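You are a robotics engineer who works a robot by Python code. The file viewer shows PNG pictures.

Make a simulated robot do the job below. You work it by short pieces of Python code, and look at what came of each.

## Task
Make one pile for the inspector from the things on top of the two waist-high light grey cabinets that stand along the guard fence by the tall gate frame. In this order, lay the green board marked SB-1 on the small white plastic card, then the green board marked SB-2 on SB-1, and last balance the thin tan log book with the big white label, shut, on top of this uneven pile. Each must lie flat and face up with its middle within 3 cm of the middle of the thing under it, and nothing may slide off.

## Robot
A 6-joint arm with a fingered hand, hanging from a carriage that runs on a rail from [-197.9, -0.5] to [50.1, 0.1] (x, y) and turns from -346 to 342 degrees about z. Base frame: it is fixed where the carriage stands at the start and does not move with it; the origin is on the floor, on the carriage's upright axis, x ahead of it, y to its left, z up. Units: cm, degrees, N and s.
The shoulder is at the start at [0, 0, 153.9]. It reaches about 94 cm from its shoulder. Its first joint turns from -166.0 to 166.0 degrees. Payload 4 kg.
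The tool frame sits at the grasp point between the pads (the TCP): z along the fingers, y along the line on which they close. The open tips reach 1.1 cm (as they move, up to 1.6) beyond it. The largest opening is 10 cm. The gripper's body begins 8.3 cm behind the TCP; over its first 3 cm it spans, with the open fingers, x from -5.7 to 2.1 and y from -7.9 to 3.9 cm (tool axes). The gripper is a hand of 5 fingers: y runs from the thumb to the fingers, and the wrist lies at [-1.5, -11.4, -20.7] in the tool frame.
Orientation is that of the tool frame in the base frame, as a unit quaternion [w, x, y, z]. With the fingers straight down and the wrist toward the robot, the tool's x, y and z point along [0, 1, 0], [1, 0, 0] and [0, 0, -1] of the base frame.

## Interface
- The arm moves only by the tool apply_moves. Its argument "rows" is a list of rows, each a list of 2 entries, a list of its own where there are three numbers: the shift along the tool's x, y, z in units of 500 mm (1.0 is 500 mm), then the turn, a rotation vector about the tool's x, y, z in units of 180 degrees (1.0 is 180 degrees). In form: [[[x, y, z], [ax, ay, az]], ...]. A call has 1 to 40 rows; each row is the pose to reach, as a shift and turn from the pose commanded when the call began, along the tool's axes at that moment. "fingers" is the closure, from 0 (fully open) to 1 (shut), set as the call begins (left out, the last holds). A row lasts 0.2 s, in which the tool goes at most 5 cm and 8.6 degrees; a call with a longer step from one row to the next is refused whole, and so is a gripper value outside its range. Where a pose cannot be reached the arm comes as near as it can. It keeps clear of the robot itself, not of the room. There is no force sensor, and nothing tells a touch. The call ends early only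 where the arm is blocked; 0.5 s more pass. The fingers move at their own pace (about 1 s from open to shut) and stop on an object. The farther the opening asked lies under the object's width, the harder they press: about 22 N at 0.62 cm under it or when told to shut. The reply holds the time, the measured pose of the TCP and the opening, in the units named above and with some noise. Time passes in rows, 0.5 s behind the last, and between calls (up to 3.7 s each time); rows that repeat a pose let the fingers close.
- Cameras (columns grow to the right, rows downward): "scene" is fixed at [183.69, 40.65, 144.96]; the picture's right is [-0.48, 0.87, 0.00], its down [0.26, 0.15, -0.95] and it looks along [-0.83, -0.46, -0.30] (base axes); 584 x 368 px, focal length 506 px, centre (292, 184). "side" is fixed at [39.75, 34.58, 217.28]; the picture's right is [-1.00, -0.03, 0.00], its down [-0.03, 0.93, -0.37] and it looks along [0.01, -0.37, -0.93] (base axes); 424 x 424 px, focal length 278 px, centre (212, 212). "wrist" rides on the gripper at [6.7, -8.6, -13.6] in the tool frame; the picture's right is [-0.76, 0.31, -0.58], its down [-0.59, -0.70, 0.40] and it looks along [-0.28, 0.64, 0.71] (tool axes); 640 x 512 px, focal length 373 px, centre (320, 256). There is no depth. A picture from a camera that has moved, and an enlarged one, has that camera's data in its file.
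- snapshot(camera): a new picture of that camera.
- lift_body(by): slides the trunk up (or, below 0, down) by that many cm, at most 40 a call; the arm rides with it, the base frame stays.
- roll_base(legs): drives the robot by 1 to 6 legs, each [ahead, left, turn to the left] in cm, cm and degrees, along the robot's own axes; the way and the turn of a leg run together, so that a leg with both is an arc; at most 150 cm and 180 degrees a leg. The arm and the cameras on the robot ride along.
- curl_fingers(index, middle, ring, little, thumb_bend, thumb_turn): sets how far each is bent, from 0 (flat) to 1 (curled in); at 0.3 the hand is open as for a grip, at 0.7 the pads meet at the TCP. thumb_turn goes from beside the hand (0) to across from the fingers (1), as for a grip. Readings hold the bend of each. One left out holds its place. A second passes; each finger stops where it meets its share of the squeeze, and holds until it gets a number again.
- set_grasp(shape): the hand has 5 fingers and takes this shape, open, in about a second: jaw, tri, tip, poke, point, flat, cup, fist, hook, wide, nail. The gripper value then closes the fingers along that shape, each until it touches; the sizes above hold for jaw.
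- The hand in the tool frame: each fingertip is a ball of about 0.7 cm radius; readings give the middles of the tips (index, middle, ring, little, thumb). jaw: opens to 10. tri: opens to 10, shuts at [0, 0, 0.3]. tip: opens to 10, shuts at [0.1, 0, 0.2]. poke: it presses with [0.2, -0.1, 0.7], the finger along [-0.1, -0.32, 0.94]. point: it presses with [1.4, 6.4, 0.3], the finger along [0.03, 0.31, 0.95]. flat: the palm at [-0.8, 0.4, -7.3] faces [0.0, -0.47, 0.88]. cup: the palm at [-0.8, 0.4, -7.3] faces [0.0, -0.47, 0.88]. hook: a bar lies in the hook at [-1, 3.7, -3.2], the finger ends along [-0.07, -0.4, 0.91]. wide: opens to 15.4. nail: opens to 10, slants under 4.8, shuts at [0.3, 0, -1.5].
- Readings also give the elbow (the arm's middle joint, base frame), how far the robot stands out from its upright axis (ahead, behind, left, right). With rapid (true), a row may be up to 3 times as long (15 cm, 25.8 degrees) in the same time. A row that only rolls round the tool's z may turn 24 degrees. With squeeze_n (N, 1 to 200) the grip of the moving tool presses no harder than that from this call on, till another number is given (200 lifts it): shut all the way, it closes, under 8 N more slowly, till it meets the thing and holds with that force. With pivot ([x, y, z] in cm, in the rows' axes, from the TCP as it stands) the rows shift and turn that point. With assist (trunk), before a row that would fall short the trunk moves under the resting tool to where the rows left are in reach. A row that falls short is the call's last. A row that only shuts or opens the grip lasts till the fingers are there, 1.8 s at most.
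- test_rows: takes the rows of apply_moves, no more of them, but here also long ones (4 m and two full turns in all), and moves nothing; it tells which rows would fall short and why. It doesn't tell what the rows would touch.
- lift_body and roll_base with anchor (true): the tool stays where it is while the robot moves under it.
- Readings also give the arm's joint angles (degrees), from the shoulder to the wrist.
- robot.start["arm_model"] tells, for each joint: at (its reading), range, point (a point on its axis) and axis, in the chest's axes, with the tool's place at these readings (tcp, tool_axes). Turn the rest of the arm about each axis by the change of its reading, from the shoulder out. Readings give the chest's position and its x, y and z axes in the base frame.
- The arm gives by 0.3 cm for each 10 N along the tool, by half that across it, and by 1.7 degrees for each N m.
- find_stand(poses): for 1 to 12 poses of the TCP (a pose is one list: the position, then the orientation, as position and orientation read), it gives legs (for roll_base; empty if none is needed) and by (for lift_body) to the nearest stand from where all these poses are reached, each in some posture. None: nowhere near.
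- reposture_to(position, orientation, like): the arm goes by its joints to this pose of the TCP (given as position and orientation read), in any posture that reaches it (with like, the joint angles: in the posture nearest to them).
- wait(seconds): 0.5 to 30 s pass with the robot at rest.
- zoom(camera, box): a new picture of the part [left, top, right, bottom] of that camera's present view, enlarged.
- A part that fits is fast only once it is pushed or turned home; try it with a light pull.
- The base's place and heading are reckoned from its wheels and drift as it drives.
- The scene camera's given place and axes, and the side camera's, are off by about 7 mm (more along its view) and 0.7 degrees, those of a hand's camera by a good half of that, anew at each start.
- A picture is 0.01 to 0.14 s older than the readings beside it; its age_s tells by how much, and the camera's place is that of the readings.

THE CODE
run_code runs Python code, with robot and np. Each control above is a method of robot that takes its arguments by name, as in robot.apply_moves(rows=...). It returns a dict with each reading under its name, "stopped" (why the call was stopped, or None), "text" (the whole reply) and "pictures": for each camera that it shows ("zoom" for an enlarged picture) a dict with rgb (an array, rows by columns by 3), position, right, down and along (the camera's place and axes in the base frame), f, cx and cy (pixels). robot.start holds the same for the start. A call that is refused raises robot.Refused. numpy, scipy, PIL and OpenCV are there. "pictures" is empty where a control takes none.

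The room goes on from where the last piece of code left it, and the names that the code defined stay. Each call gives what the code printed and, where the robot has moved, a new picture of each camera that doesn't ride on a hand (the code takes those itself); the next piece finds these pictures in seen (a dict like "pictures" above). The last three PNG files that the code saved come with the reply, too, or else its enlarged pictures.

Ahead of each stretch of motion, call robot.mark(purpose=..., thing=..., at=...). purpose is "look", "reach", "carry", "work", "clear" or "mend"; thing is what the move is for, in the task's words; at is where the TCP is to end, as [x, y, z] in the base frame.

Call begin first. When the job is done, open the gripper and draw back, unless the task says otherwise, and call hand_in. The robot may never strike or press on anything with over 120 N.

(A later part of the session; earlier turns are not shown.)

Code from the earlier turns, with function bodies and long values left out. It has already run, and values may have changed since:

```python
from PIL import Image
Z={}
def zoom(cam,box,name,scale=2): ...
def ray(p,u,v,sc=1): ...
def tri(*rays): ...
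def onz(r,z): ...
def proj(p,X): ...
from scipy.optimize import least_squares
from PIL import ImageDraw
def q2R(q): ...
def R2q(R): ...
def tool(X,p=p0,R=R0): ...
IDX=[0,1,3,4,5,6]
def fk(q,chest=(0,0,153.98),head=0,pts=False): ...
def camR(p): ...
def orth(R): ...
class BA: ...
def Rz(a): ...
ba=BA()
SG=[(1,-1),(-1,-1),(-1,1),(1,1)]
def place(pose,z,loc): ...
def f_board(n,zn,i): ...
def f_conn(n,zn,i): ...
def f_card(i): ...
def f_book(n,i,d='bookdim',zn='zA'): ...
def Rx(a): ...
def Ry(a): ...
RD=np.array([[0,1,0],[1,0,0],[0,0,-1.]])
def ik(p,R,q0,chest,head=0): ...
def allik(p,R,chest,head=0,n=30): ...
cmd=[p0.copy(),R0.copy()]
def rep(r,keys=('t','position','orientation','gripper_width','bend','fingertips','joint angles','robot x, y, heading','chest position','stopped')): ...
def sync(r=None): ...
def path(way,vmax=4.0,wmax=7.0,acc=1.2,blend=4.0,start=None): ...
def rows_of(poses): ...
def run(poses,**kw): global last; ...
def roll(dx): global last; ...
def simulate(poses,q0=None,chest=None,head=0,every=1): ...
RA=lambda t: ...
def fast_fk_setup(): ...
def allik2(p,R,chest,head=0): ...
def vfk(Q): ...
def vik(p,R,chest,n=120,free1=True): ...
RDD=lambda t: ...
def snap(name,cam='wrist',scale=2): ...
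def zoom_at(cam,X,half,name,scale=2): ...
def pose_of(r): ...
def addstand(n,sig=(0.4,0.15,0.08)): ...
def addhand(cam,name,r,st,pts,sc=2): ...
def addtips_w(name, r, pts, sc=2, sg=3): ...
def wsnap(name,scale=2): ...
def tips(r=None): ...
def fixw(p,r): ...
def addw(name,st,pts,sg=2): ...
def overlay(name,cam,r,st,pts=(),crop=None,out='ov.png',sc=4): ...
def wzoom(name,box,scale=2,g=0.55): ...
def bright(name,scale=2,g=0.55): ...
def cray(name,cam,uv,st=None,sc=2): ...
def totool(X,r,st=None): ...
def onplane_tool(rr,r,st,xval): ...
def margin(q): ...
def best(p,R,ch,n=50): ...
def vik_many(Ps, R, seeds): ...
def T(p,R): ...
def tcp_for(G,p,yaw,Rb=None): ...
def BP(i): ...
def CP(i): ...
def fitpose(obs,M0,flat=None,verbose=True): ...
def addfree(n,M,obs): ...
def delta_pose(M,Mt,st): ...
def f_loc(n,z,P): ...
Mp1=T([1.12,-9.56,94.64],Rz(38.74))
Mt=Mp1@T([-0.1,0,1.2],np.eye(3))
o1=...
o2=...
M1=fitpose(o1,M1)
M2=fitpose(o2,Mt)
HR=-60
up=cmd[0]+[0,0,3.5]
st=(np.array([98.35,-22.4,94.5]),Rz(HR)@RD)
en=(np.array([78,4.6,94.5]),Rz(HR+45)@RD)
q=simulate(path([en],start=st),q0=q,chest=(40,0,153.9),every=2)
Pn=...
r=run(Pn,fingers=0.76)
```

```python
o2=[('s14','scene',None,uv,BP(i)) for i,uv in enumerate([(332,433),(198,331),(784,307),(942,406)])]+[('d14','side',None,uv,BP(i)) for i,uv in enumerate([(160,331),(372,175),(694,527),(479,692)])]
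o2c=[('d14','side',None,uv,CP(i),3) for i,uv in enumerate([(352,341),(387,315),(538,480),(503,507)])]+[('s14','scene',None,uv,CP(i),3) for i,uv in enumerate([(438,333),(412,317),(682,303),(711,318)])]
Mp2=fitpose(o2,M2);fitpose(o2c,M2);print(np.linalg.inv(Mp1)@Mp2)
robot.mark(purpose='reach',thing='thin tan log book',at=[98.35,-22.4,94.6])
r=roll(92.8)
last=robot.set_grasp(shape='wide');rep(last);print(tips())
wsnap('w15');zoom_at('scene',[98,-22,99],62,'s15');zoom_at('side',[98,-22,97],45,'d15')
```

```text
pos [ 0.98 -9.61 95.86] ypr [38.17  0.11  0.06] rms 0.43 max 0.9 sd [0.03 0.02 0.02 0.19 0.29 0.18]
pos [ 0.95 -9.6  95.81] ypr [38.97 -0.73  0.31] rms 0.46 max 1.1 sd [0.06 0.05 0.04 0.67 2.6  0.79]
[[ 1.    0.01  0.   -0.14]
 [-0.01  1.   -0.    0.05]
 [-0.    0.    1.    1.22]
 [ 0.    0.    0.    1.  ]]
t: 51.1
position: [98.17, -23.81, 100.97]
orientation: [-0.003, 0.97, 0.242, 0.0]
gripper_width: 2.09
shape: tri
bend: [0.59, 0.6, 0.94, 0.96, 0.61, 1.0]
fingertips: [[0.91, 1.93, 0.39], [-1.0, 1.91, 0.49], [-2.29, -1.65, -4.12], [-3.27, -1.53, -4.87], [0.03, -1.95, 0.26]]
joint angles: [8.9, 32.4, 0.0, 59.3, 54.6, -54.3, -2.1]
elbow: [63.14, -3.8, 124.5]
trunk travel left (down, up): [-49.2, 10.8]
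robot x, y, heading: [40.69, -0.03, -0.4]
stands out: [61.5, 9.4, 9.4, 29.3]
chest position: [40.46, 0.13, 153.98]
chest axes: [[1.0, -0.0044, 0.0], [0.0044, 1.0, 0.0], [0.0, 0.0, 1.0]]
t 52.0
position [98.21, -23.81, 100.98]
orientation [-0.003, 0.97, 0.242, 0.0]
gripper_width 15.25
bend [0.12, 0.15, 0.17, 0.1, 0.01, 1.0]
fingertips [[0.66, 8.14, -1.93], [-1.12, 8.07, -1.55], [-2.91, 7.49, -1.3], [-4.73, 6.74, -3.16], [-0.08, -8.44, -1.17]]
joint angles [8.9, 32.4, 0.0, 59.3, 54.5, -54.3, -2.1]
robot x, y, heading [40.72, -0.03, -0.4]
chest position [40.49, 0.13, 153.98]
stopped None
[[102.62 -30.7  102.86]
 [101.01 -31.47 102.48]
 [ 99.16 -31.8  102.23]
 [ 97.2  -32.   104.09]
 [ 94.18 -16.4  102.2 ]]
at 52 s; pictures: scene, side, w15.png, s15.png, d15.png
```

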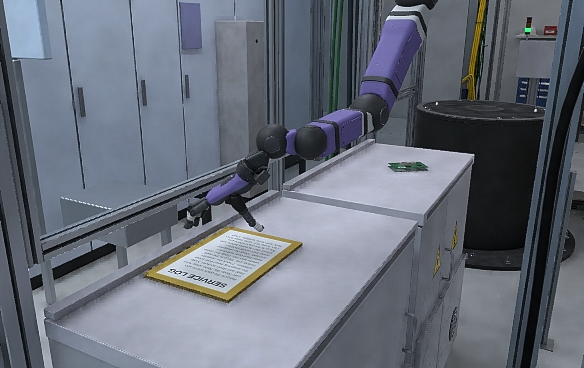

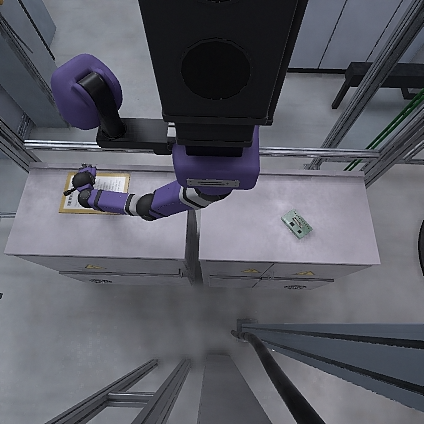

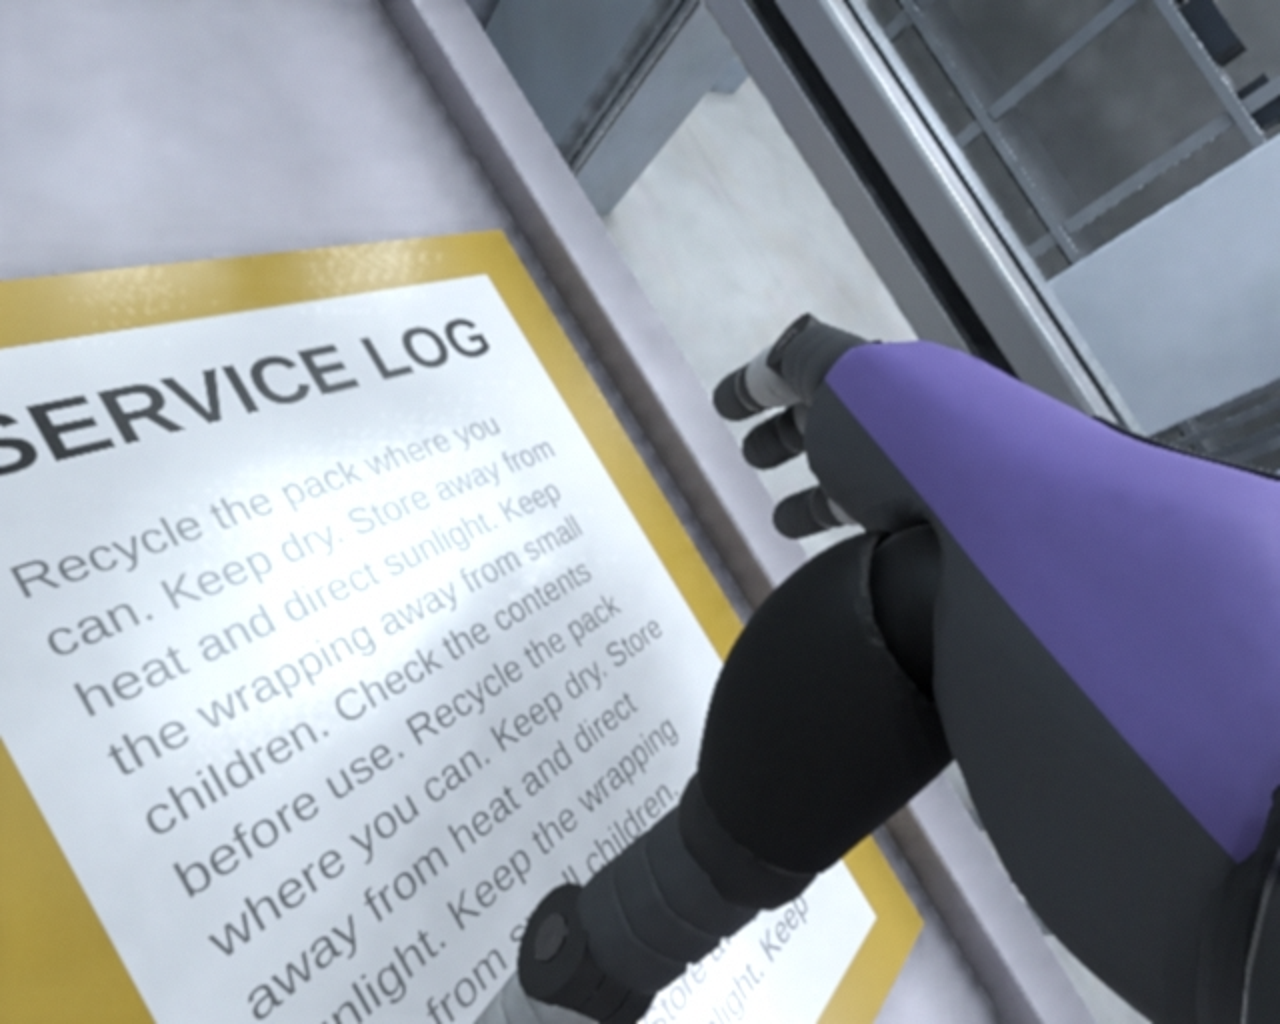

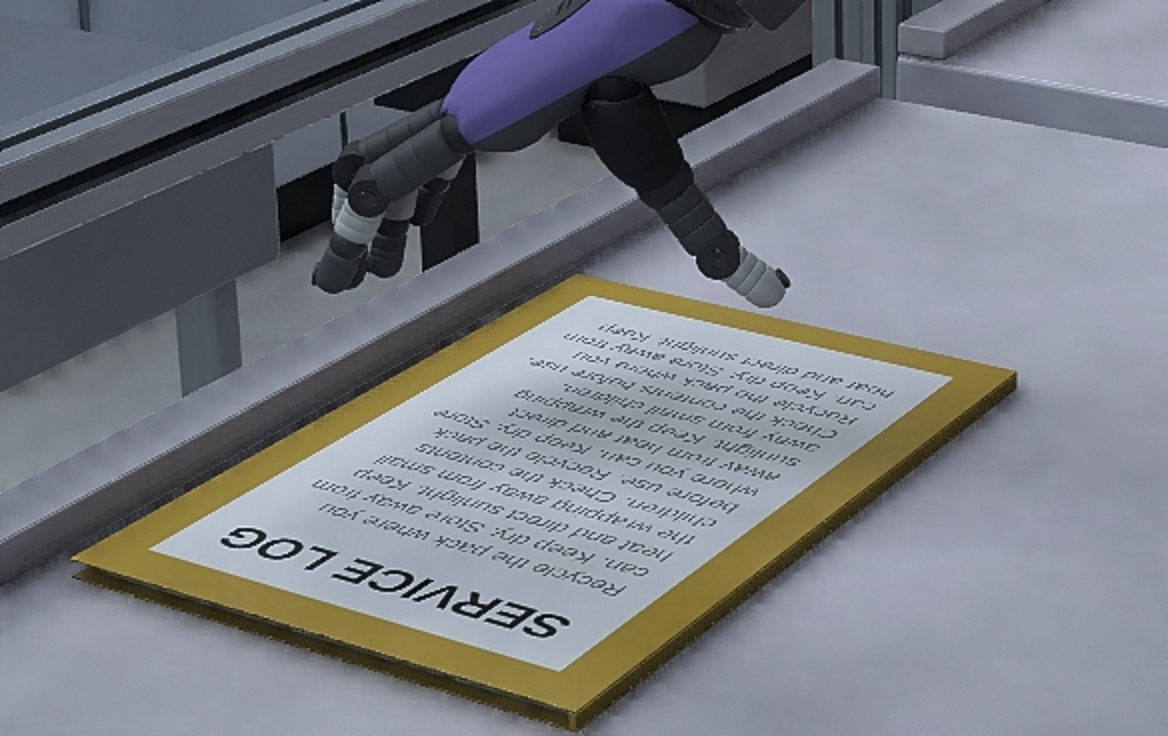

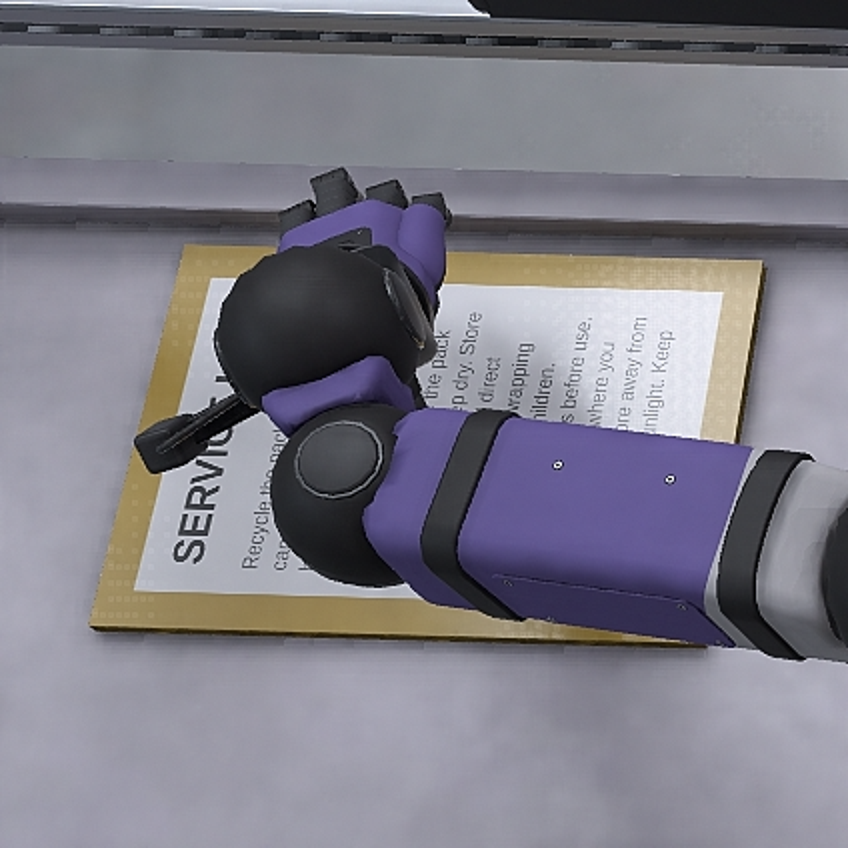

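```python
def KP(i): return np.array([SG[i][0]*15.5,SG[i][1]*11.0,0.8])
def LP(i): return np.array([SG[i][0]*ba.v['labdim'][0],SG[i][1]*ba.v['labdim'][1],0.8])
print(ba.v['labdim'],ba.v['bookdim'],ba.v['book'])
ow=[('w15','wrist',None,uv,P) for uv,P in(((504,229),KP(0)),((488,274),LP(0)),((924,922),KP(1)),((877,917),LP(1)))]
Mb=fitpose(ow,T([98.35,-22.4,94.59],np.eye(3)),flat=94.59)
ft=np.array(last['fingertips'])
def lev(x):
    R=Rz(HR)@RD@Rx(x[0])@Ry(x[1]);z=(ft@R.T)[:,2]
    return [z[0]-z[2],np.mean(z[:3])-z[4]-0.25]
o=least_squares(lev,[0,0]);print(o.x)
RW=RD@Rx(o.x[0])@Ry(o.x[1]);Rs=Rz(HR)@RW
off=ft@Rs.T;mid=(off[:3].mean(0)+off[4])/2;print(off,mid)
pt=np.array([Mb[0,3],Mb[1,3]-0.0,96.09-0.45])-mid;print(pt)
P=path([(pt+[0,0,2.0],Rs),(pt,Rs)],vmax=1.6,wmax=4,acc=0.45,blend=1.5)
simulate(P,head=-0.25,every=3)
Pd=path([(pt+[-20.4,27,0],Rz(45)@Rs)],start=(pt,Rs));simulate(Pd,head=-0.25,every=4)
```

```text
[13.66  9.03] [15.51 10.99  0.81] [ 98.4  -22.36   0.29]
pos [ 98.4  -22.59  94.59] ypr [0.28 0.   0.  ] rms 0.61 max 0.9 sd [0.07 0.05 0.21]
[ 1.21 -9.79]
[[ 4.94 -6.59  1.62]
 [ 3.32 -7.44  1.55]
 [ 1.47 -7.84  1.62]
 [-0.16 -7.97  3.78]
 [-4.1   7.35  1.34]] [-0.43  0.03  1.47]
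[ 98.83 -22.62  94.17]
0 [ 98.22 -23.72 100.59] [  9.  33.  57.  54. -54.  -2.] e0.00 elbow [ 64.  -4. 125.] j4 [ 88.  -7. 121.] j5 [ 92. -14. 121.]
3 [ 98.66 -22.92  97.38] [  7.  39.  40.  52. -47.   2.] e0.00 elbow [ 67.  -3. 128.] j4 [ 90.  -6. 119.] j5 [ 94. -13. 118.]
6 [ 98.83 -22.62  94.4 ] [  7.  46.  21.  46. -40.  12.] e0.00 elbow [ 70.  -3. 131.] j4 [ 91.  -6. 117.] j5 [ 95. -12. 115.]
7 [ 98.83 -22.62  94.17] [  7.  46.  19.  45. -39.  13.] e0.00 elbow [ 70.  -3. 131.] j4 [ 91.  -6. 117.] j5 [ 95. -12. 115.]
0 [ 98.17 -21.74  94.17] [  6.  41.  30.  48. -42.   7.] e0.00 elbow [ 68.  -3. 129.] j4 [ 90.  -5. 117.] j5 [ 94. -11. 115.]
4 [ 90.44 -11.51  94.17] [ -5.  16.  73.  59. -53. -15.] e0.00 elbow [ 54.   1. 119.] j4 [ 79.   4. 115.] j5 [ 84.  -3. 115.]
8 [81.61  0.18 94.17] [-24.  -1.  95.  63. -55. -22.] e0.00 elbow [ 43.   1. 117.] j4 [ 66.  11. 115.] j5 [ 72.   6. 115.]
11 [78.43  4.38 94.17] [-32.  -6. 100.  65. -55. -23.] e0.00 elbow [ 40.   0. 117.] j4 [ 62.  14. 115.] j5 [ 68.   9. 115.]
at 52 s; pictures: none, as the robot has not moved
```

```python
pt=pt+[-1.0,0,0]
P=path([(pt+[0,0,2.0],Rs),(pt,Rs)],vmax=1.6,wmax=4,acc=0.45,blend=1.5)
r=run(P);rep(r);print(tips())
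zoom_at('scene',[98,-22,97],62,'s16')
```

```text
rows 8 err [0.03 0.09 0.19] [ 0.21  0.04 -0.1 ] stopped None
t 54.1
position [97.86, -22.53, 94.36]
orientation [0.01, 0.962, 0.258, -0.085]
gripper_width 15.38
bend [0.11, 0.13, 0.1, 0.0, 0.0, 1.0]
fingertips [[0.65, 8.2, -2.01], [-1.14, 8.41, -1.54], [-2.82, 8.39, -1.9], [-4.72, 7.65, -4.19], [-0.06, -8.49, -1.36]]
joint angles [6.6, 41.4, 0.0, 29.7, 48.2, -42.8, 7.7]
robot x, y, heading [40.72, -0.03, -0.4]
chest position [40.5, 0.14, 153.98]
stopped None
[[102.82 -29.19  96.03]
 [101.32 -30.29  95.86]
 [ 99.94 -31.08  96.5 ]
 [ 98.31 -31.23  99.1 ]
 [ 93.79 -15.12  95.92]]
at 54 s; pictures: scene, side, s16.png
```

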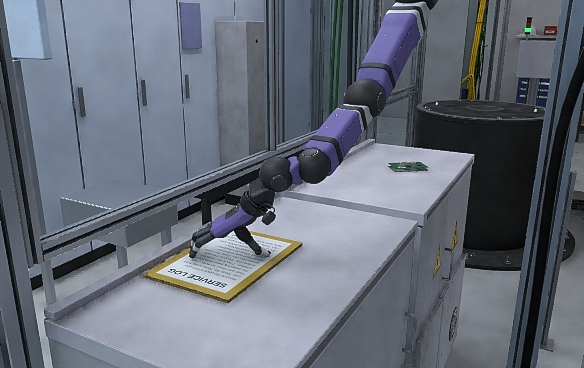

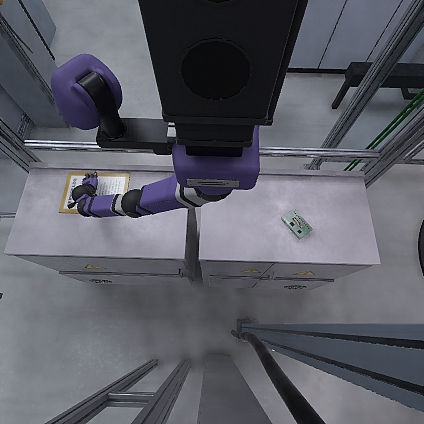

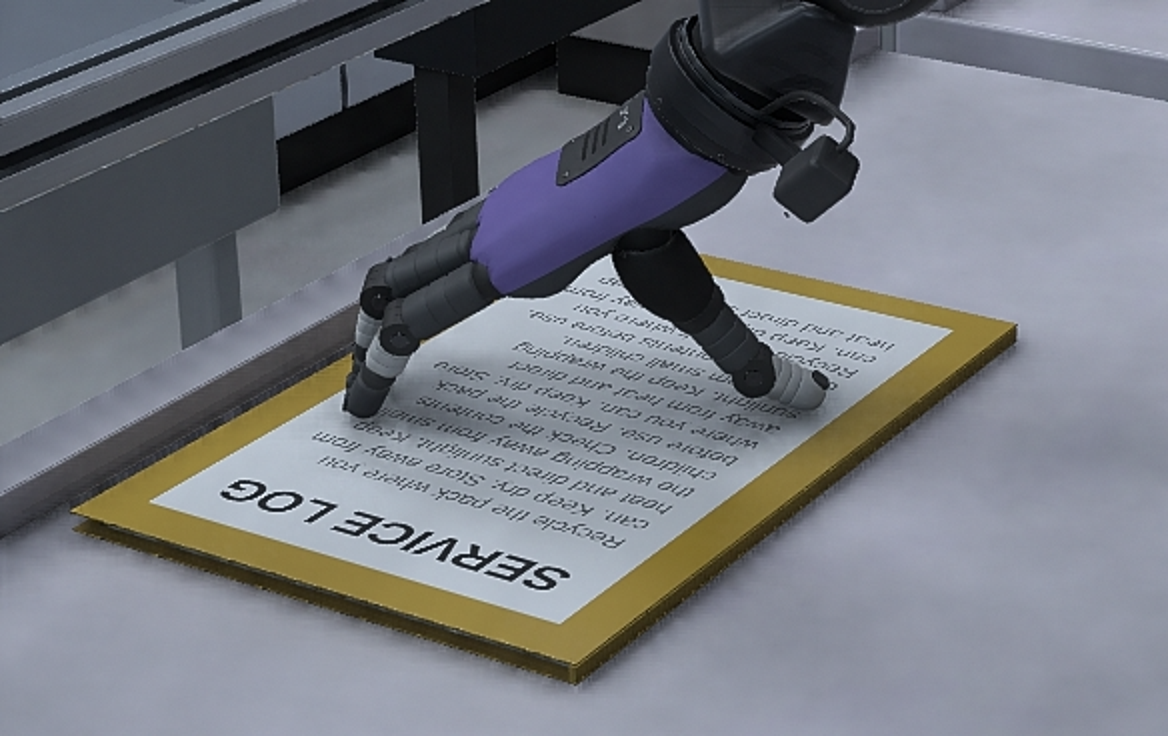

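```python
robot.mark(purpose='work',thing='thin tan log book',at=[77.5,4.4,94.0])
c0=np.array([Mb[0,3],Mb[1,3],0]);pt0=cmd[0]+[0,0,-0.15];Rs0=cmd[1].copy()
def dragpose(f,c1=np.array([78,4.4,0]),beta=45):
    Rr=Rz(beta*f);return c0+(c1-c0)*f+Rr@(pt0-c0),Rr@Rs0
P=path([dragpose(0.0),dragpose(0.45)],vmax=2.0,wmax=3.5,acc=0.4,blend=0.1)
r=run(P);rep(r);print(tips())
zoom_at('scene',[89,-10,97],70,'s17');zoom_at('side',[89,-10,97],55,'d17')
def showbook(name,cam,M,out,sc=2,pts=None):
    c=ba.cam(cam,Z[name]);im=Image.fromarray(Z[name]['rgb']);im=im.resize((im.width*sc,im.height*sc),Image.BICUBIC);d=ImageDraw.Draw(im)
    U=[tuple(proj(c,M[:3,:3]@KP(i)+M[:3,3])*sc) for i in range(4)];d.polygon(U,outline='red');im.save(out)
Me=T([*(c0+(np.array([78,4.4,0])-c0)*.45)[:2],94.59],Rz(45*.45+.28));Me[1,3]+=0.23
showbook('s17','scene',Me,'o1.png')
```

```text
rows 12 err [ 0.24 -0.28  0.23] [ 0.04 -0.21 -0.25] stopped None
t 56.7
position [88.94, -10.95, 94.25]
orientation [0.027, 0.903, 0.422, -0.08]
gripper_width 15.38
bend [0.11, 0.13, 0.1, 0.0, 0.0, 1.0]
fingertips [[0.55, 8.32, -2.07], [-1.14, 8.41, -1.54], [-2.82, 8.39, -1.9], [-4.72, 7.65, -4.19], [-0.06, -8.49, -1.36]]
joint angles [-6.5, 12.5, 0.0, 78.3, 60.2, -53.4, -17.4]
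robot x, y, heading [40.72, -0.04, -0.4]
chest position [40.51, 0.13, 153.98]
stopped None
[[ 95.91 -15.64  96.04]
 [ 94.85 -17.04  95.8 ]
 [ 93.82 -18.26  96.44]
 [ 92.33 -18.95  99.03]
 [ 82.56  -5.38  95.76]]
at 57 s; pictures: scene, side, s17.png, d17.png, o1.png
```

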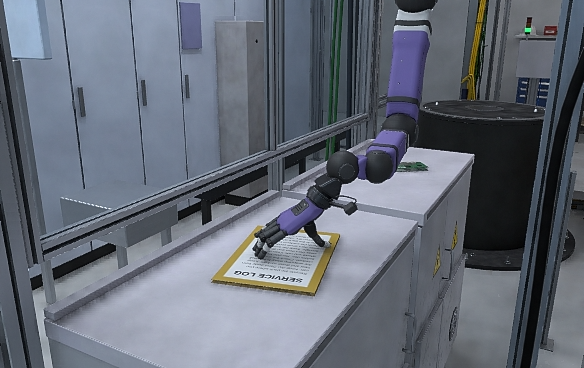

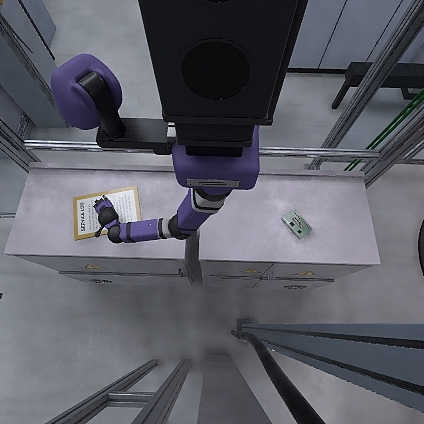

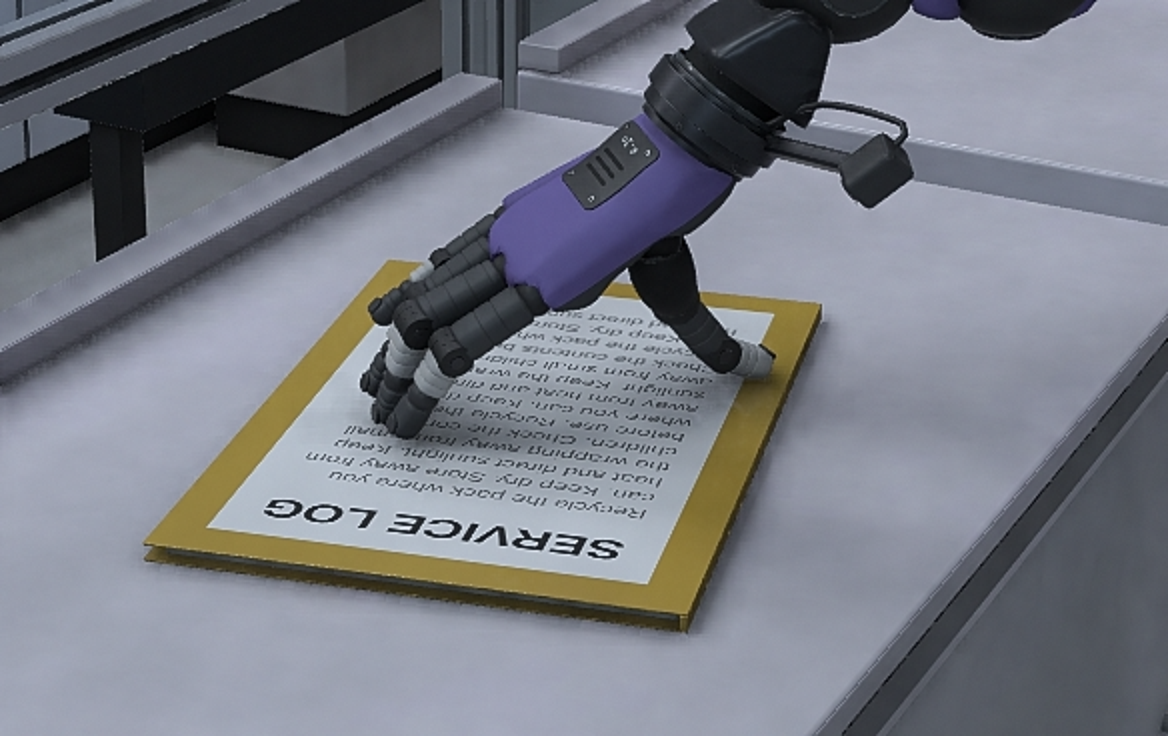

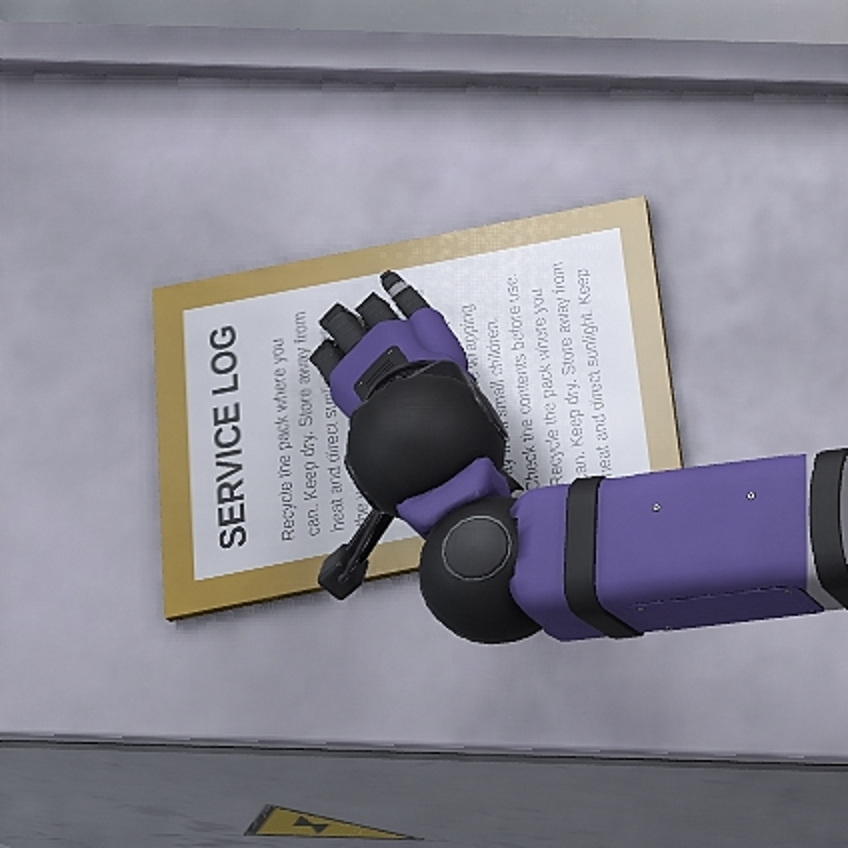

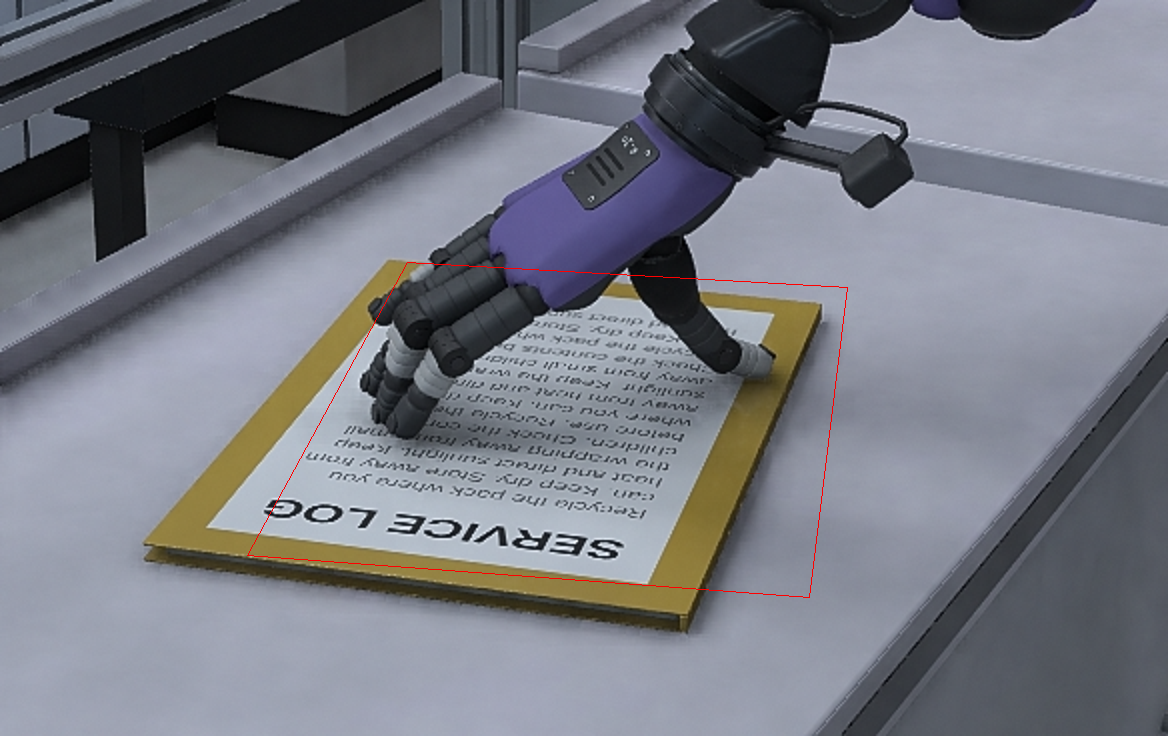

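```python
ob=[('s17','scene',None,uv,KP(i)) for i,uv in enumerate([(143,545),(389,260),(821,303),(688,616)])]+[('d17','side',None,uv,KP(i)) for i,uv in((0,(153,288)),(1,(645,196)),(3,(164,619)))]
Mb1=fitpose(ob,Me);Mb1=fitpose(ob,Me,flat=94.59)
ba.var('st4',[0,0.23,0],(0.3,0.3,0.05))
inb=lambda M,X:(np.linalg.inv(M)@np.c_[X,np.ones(len(X))].T).T[:,:3]
print(inb(Mb1,tips()+ba.v['st4']))
print(inb(Mb,np.array([[102.82,-29.19,96.03],[101.32,-30.29,95.86],[99.94,-31.08,96.5],[98.31,-31.23,99.1],[93.79,-15.12,95.92]])))
for uv in((0,741),(420,751),(848,761)): print(onz(cray('d17','side',uv),94.5))
for uv in((818,736),(1168,334)): print(onz(cray('s17','scene',uv),94.55))
```

```text
pos [ 91.04 -12.44  94.58] ypr [14.34  0.13  0.05] rms 0.3 max 0.8 sd [0.06 0.05 0.05 0.23 0.17 0.14]
pos [ 91.05 -12.44  94.59] ypr [14.36  0.    0.  ] rms 0.38 max 0.7 sd [0.05 0.04 0.13]
[[ 3.98 -4.08  1.45]
 [ 2.6  -5.18  1.21]
 [ 1.3  -6.1   1.85]
 [-0.32 -6.41  4.44]
 [-6.41  9.16  1.17]]
[[ 4.39 -6.62  1.44]
 [ 2.88 -7.71  1.27]
 [ 1.5  -8.5   1.91]
 [-0.13 -8.64  4.51]
 [-4.58  7.49  1.33]]
[111.74   9.51  94.5 ]
[87.19  9.25 94.5 ]
[62.21  8.97 94.5 ]
[107.36   9.2   94.55]
[66.76  9.55 94.55]
at 57 s; pictures: none, as the robot has not moved
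```

```python
def dragto(Mcur,c1,beta1,dz=0,n=1):
    c=np.array([Mcur[0,3],Mcur[1,3],0])-ba.v['st4']*[1,1,0];b=np.degrees(np.arctan2(Mcur[1,0],Mcur[0,0]))
    c1=np.array([c1[0],c1[1],0])-ba.v['st4']*[1,1,0];p=cmd[0]+[0,0,dz];R=cmd[1].copy()
    return lambda f:(c+(c1-c)*f+Rz((beta1-b)*f)@(p-c),Rz((beta1-b)*f)@R)
fpose=dragto(Mb1,(76,5.2),45,dz=-0.4)
simulate([fpose(.45),fpose(1)],head=-.25)
P=[fpose(0)]+path([fpose(0.45)],start=fpose(0),vmax=1.8,wmax=3.5,acc=0.4)
r=run(P);rep(r);print(tips())
zoom_at('scene',[85,-5,97],66,'s18');zoom_at('side',[85,-5,97],55,'d18')
```

```text
0 [81.52 -3.35 93.62] [-18.  -2.  95.  60. -55. -21.] e0.00 elbow [ 43.   1. 117.] j4 [ 67.   9. 114.] j5 [ 73.   3. 115.]
1 [72.96  5.49 93.62] [-40. -15. 107.  65. -54. -20.] e0.00 elbow [ 36.  -4. 117.] j4 [ 55.  13. 114.] j5 [ 62.   9. 115.]
rows 11 err [ 0.49 -0.14  0.63] [ 0.42 -0.01 -0.42] stopped None
t 59.4
position [82.01, -3.49, 94.25]
orientation [0.033, 0.846, 0.526, -0.076]
gripper_width 15.36
bend [0.11, 0.12, 0.1, 0.0, 0.0, 1.0]
fingertips [[0.6, 8.12, -2.05], [-1.05, 8.45, -1.69], [-2.82, 8.39, -1.9], [-4.72, 7.65, -4.19], [-0.11, -8.46, -1.37]]
joint angles [-17.8, -1.3, 0.0, 95.5, 61.6, -55.5, -22.1]
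robot x, y, heading [40.72, -0.03, -0.5]
chest position [40.61, 0.14, 153.97]
stopped None
[[ 89.74  -6.29  95.98]
 [ 89.28  -7.94  95.88]
 [ 88.48  -9.45  96.38]
 [ 87.2  -10.5   98.97]
 [ 74.51   0.36  95.82]]
at 59 s; pictures: scene, side, s18.png, d18.png
```

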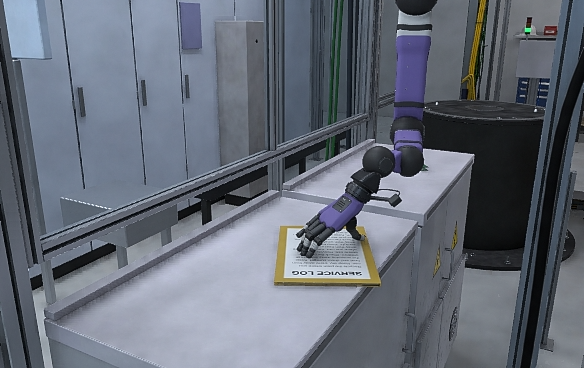

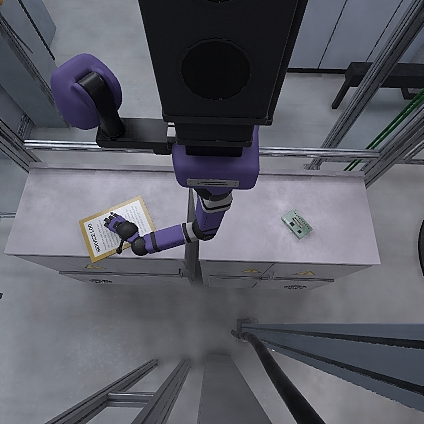

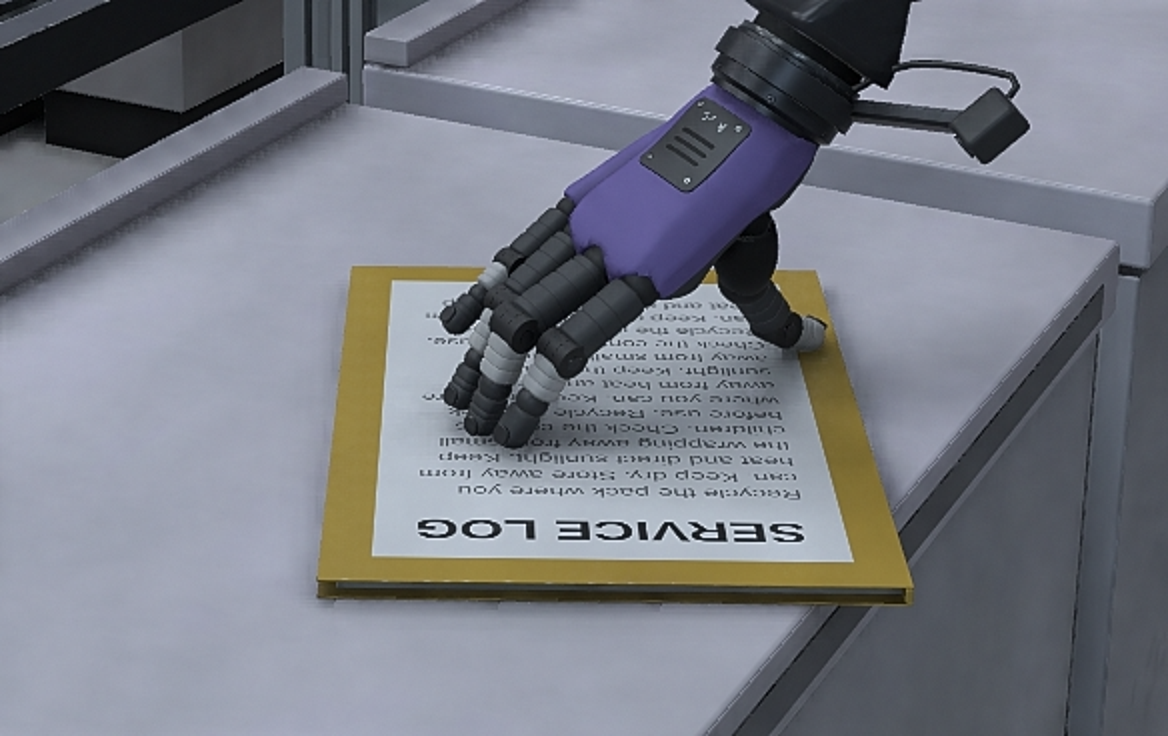

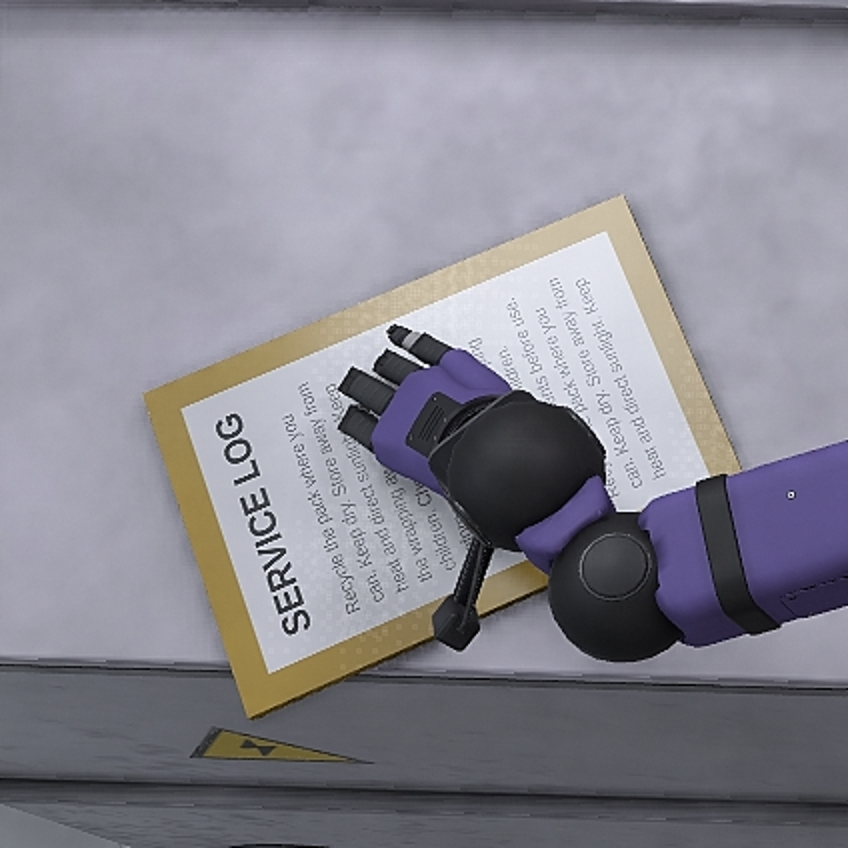

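```python
ob=[('s18','scene',None,uv,KP(i)) for i,uv in enumerate([(317,579),(351,266),(816,270),(914,588)])]+[('d18','side',None,uv,KP(i)) for i,uv in((0,(144,394)),(1,(623,194)),(3,(246,717)))]
Mb2=fitpose(ob,Mb1);Mb2=fitpose(ob,Mb1,flat=94.59)
print(inb(Mb2,tips()+ba.v['st4']))
zoom_at('scene',[72,9,94],25,'e1');zoom_at('side',[68,9,94],20,'e2')
```

```text
pos [84.59 -4.74 94.6 ] ypr [27.73  0.05 -0.02] rms 0.43 max 0.9 sd [0.06 0.04 0.05 0.23 0.17 0.13]
pos [84.58 -4.74 94.59] ypr [27.73  0.    0.  ] rms 0.45 max 0.9 sd [0.05 0.04 0.13]
[[ 3.95 -3.56  1.39]
 [ 2.78 -4.82  1.29]
 [ 1.36 -5.78  1.79]
 [-0.25 -6.11  4.38]
 [-6.43  9.4   1.23]]
at 59 s; pictures: e1.png, e2.png
```

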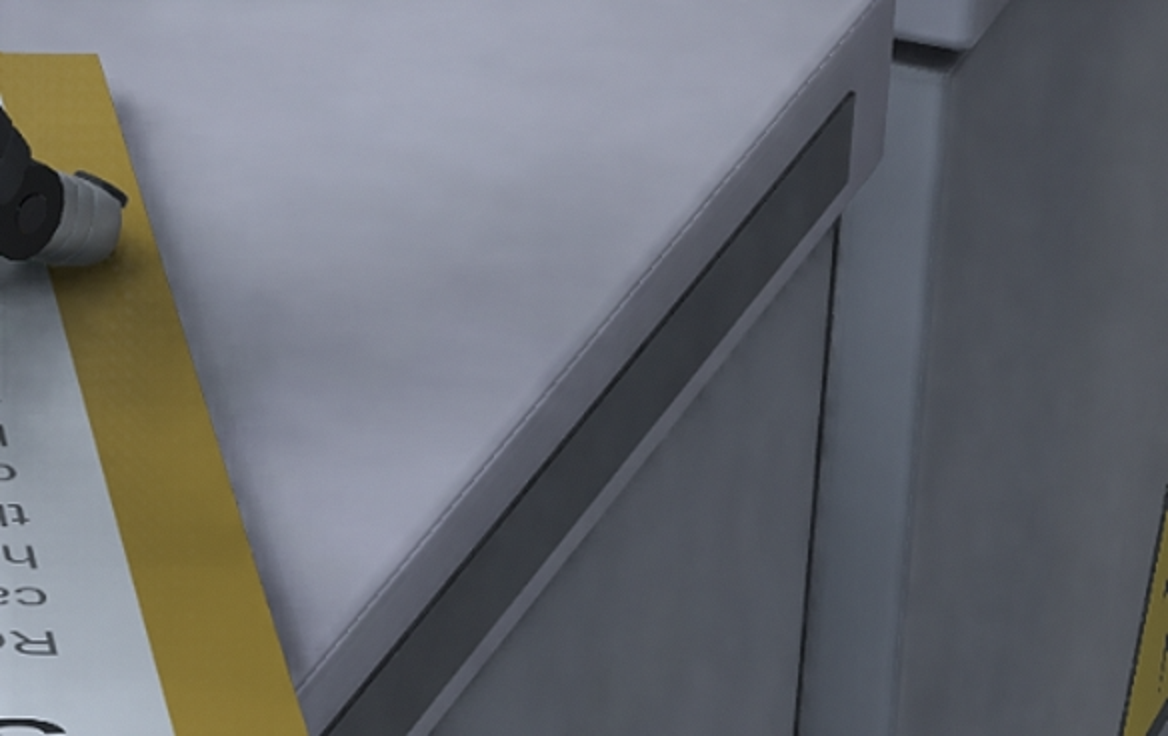

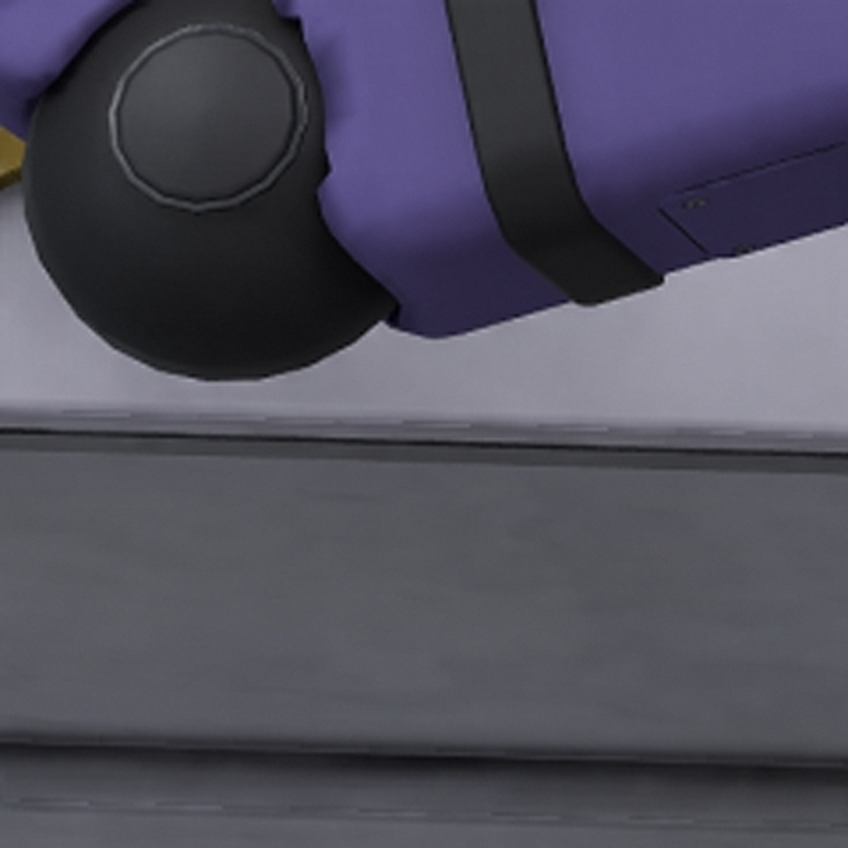

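```python
for uv in((303,690),(585,345),(870,5)): print(onz(cray('e1','scene',uv),94.45))
for uv in((0,410),(848,433)): print(onz(cray('e2','side',uv),94.45))
fpose=dragto(Mb2,(76.5,5.2),46.5)
simulate([fpose(.5),fpose(1)],head=-.25)
```

```text
[86.04  8.98 94.45]
[71.72  8.8  94.45]
[54.15  8.7  94.45]
[77.11  8.85 94.45]
[59.08  8.72 94.45]
0 [77.25  1.1  93.62] [-27. -10. 103.  60. -55. -21.] e0.00 elbow [ 38.  -1. 117.] j4 [ 61.  10. 114.] j5 [ 67.   6. 115.]
1 [73.08  5.52 93.62] [-39. -16. 108.  62. -54. -20.] e0.00 elbow [ 36.  -4. 117.] j4 [ 55.  12. 114.] j5 [ 62.   9. 115.]
at 59 s; pictures: none, as the robot has not moved
```

```python
fpose=dragto(Mb2,(76.3,5.35),47)
r=run(path([fpose(1)],vmax=1.8,wmax=3.5,acc=0.4));rep(r);print(tips())
zoom_at('scene',[77,4,97],62,'s19');zoom_at('side',[77,4,97],55,'d19')
```

```text
rows 11 err [ 0.33 -0.1   0.65] [ 0.04 -0.1  -0.32] stopped None
t 62.1
position [73.2, 5.54, 94.27]
orientation [0.049, 0.746, 0.661, -0.07]
gripper_width 15.37
bend [0.1, 0.13, 0.1, 0.0, 0.0, 1.0]
fingertips [[0.65, 8.34, -1.98], [-1.25, 8.36, -1.59], [-2.82, 8.39, -1.9], [-4.72, 7.65, -4.19], [-0.11, -8.46, -1.37]]
joint angles [-39.5, -15.1, 0.0, 108.6, 63.4, -54.8, -21.5]
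robot x, y, heading [40.72, -0.04, -0.5]
chest position [40.61, 0.15, 153.97]
stopped None
[[81.63  5.49 95.95]
 [81.41  3.56 95.89]
 [81.27  2.07 96.46]
 [80.41  0.68 99.05]
 [64.85  6.69 95.8 ]]
at 62 s; pictures: scene, side, s19.png, d19.png
```

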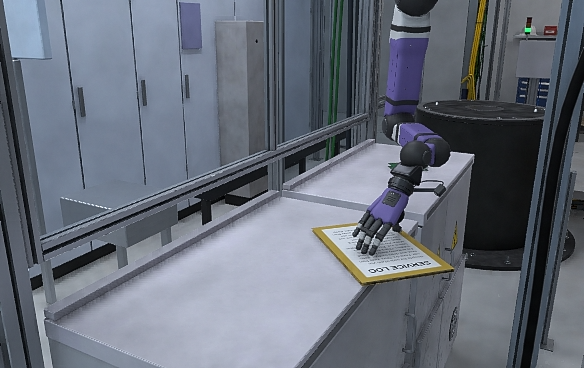

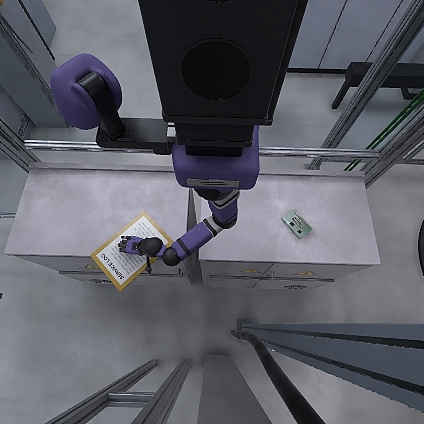

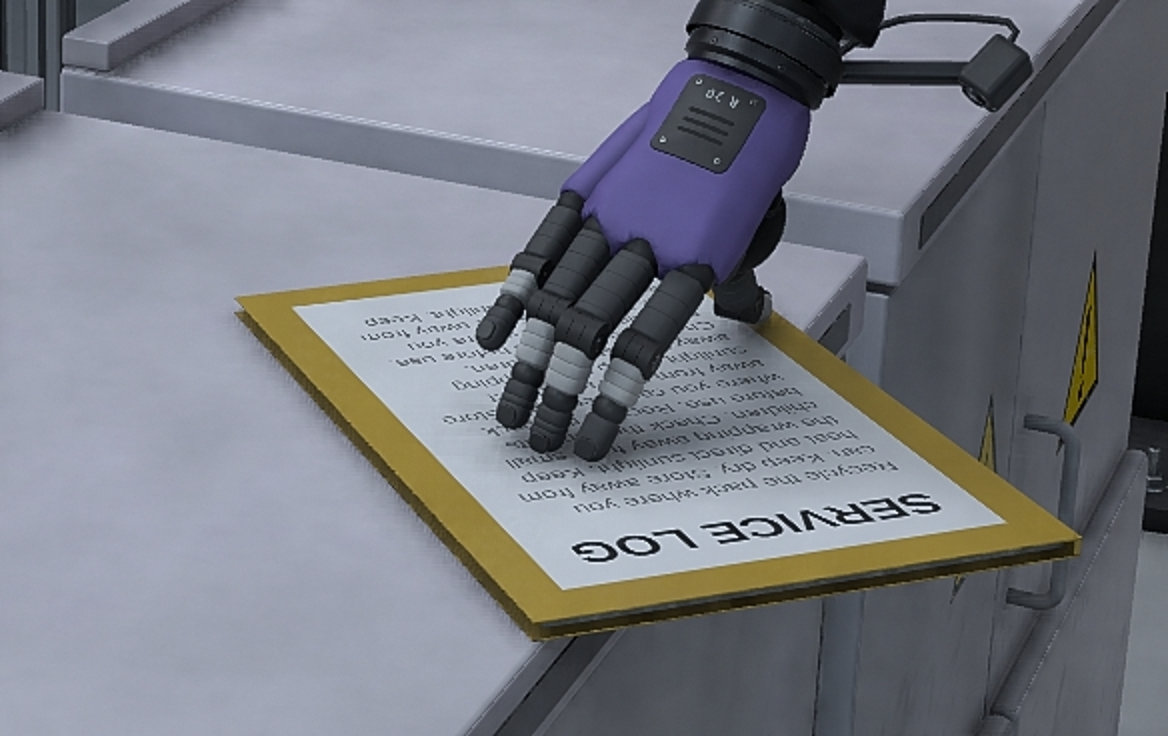

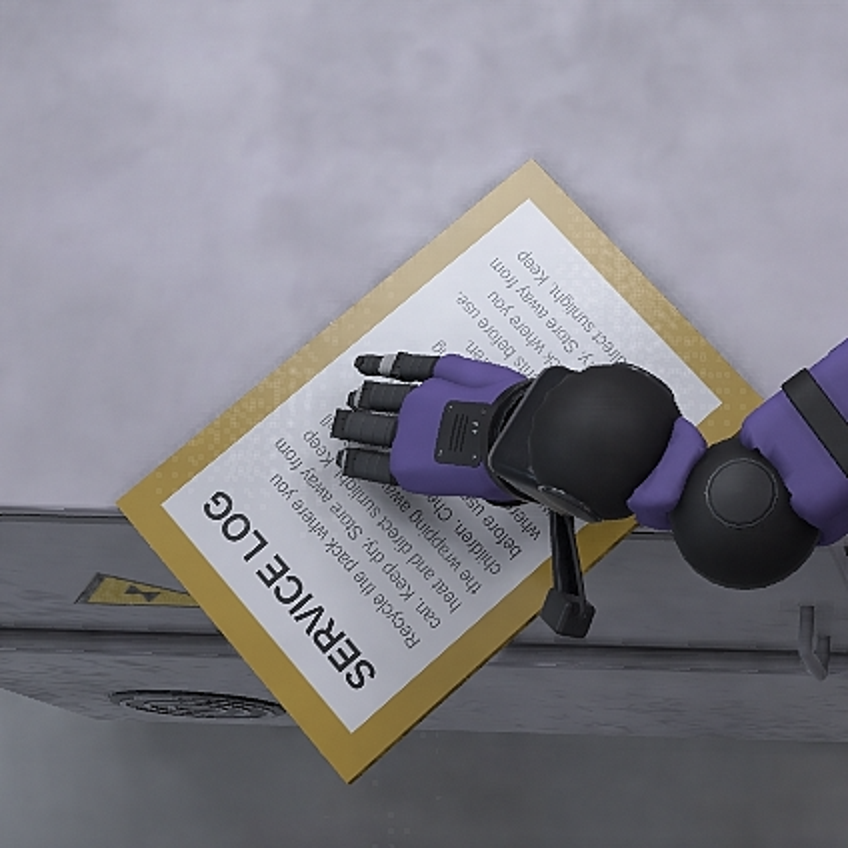

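```python
ob=[('s19','scene',None,uv,KP(i)) for i,uv in((0,(533,623)),(1,(234,297)),(3,(1082,537)))]+[('d19','side',None,uv,KP(i)) for i,uv in((0,(117,501)),(1,(532,157)),(3,(347,783)))]
ob+=[('s19','scene',None,uv,LP(i)) for i,uv in((0,(563,590)),(1,(291,306)),(3,(1007,522)))]+[('d19','side',None,uv,LP(i)) for i,uv in((0,(160,505)),(1,(529,199)),(2,(722,404)),(3,(352,734)))]
Mb3=fitpose(ob,Mb2);Mb3=fitpose(ob,Mb3,flat=94.59)
print(inb(Mb3,tips()+ba.v['st4']))
```

```text
pos [76.19  5.11 94.61] ypr [46.22  0.13  0.06] rms 0.41 max 0.8 sd [0.04 0.03 0.04 0.21 0.18 0.11]
pos [76.19  5.1  94.59] ypr [46.23  0.    0.  ] rms 0.44 max 0.9 sd [0.04 0.03 0.11]
[[ 4.2  -3.5   1.36]
 [ 2.66 -4.68  1.3 ]
 [ 1.49 -5.61  1.87]
 [-0.11 -5.94  4.46]
 [-6.54  9.45  1.21]]
at 62 s; pictures: none, as the robot has not moved
```

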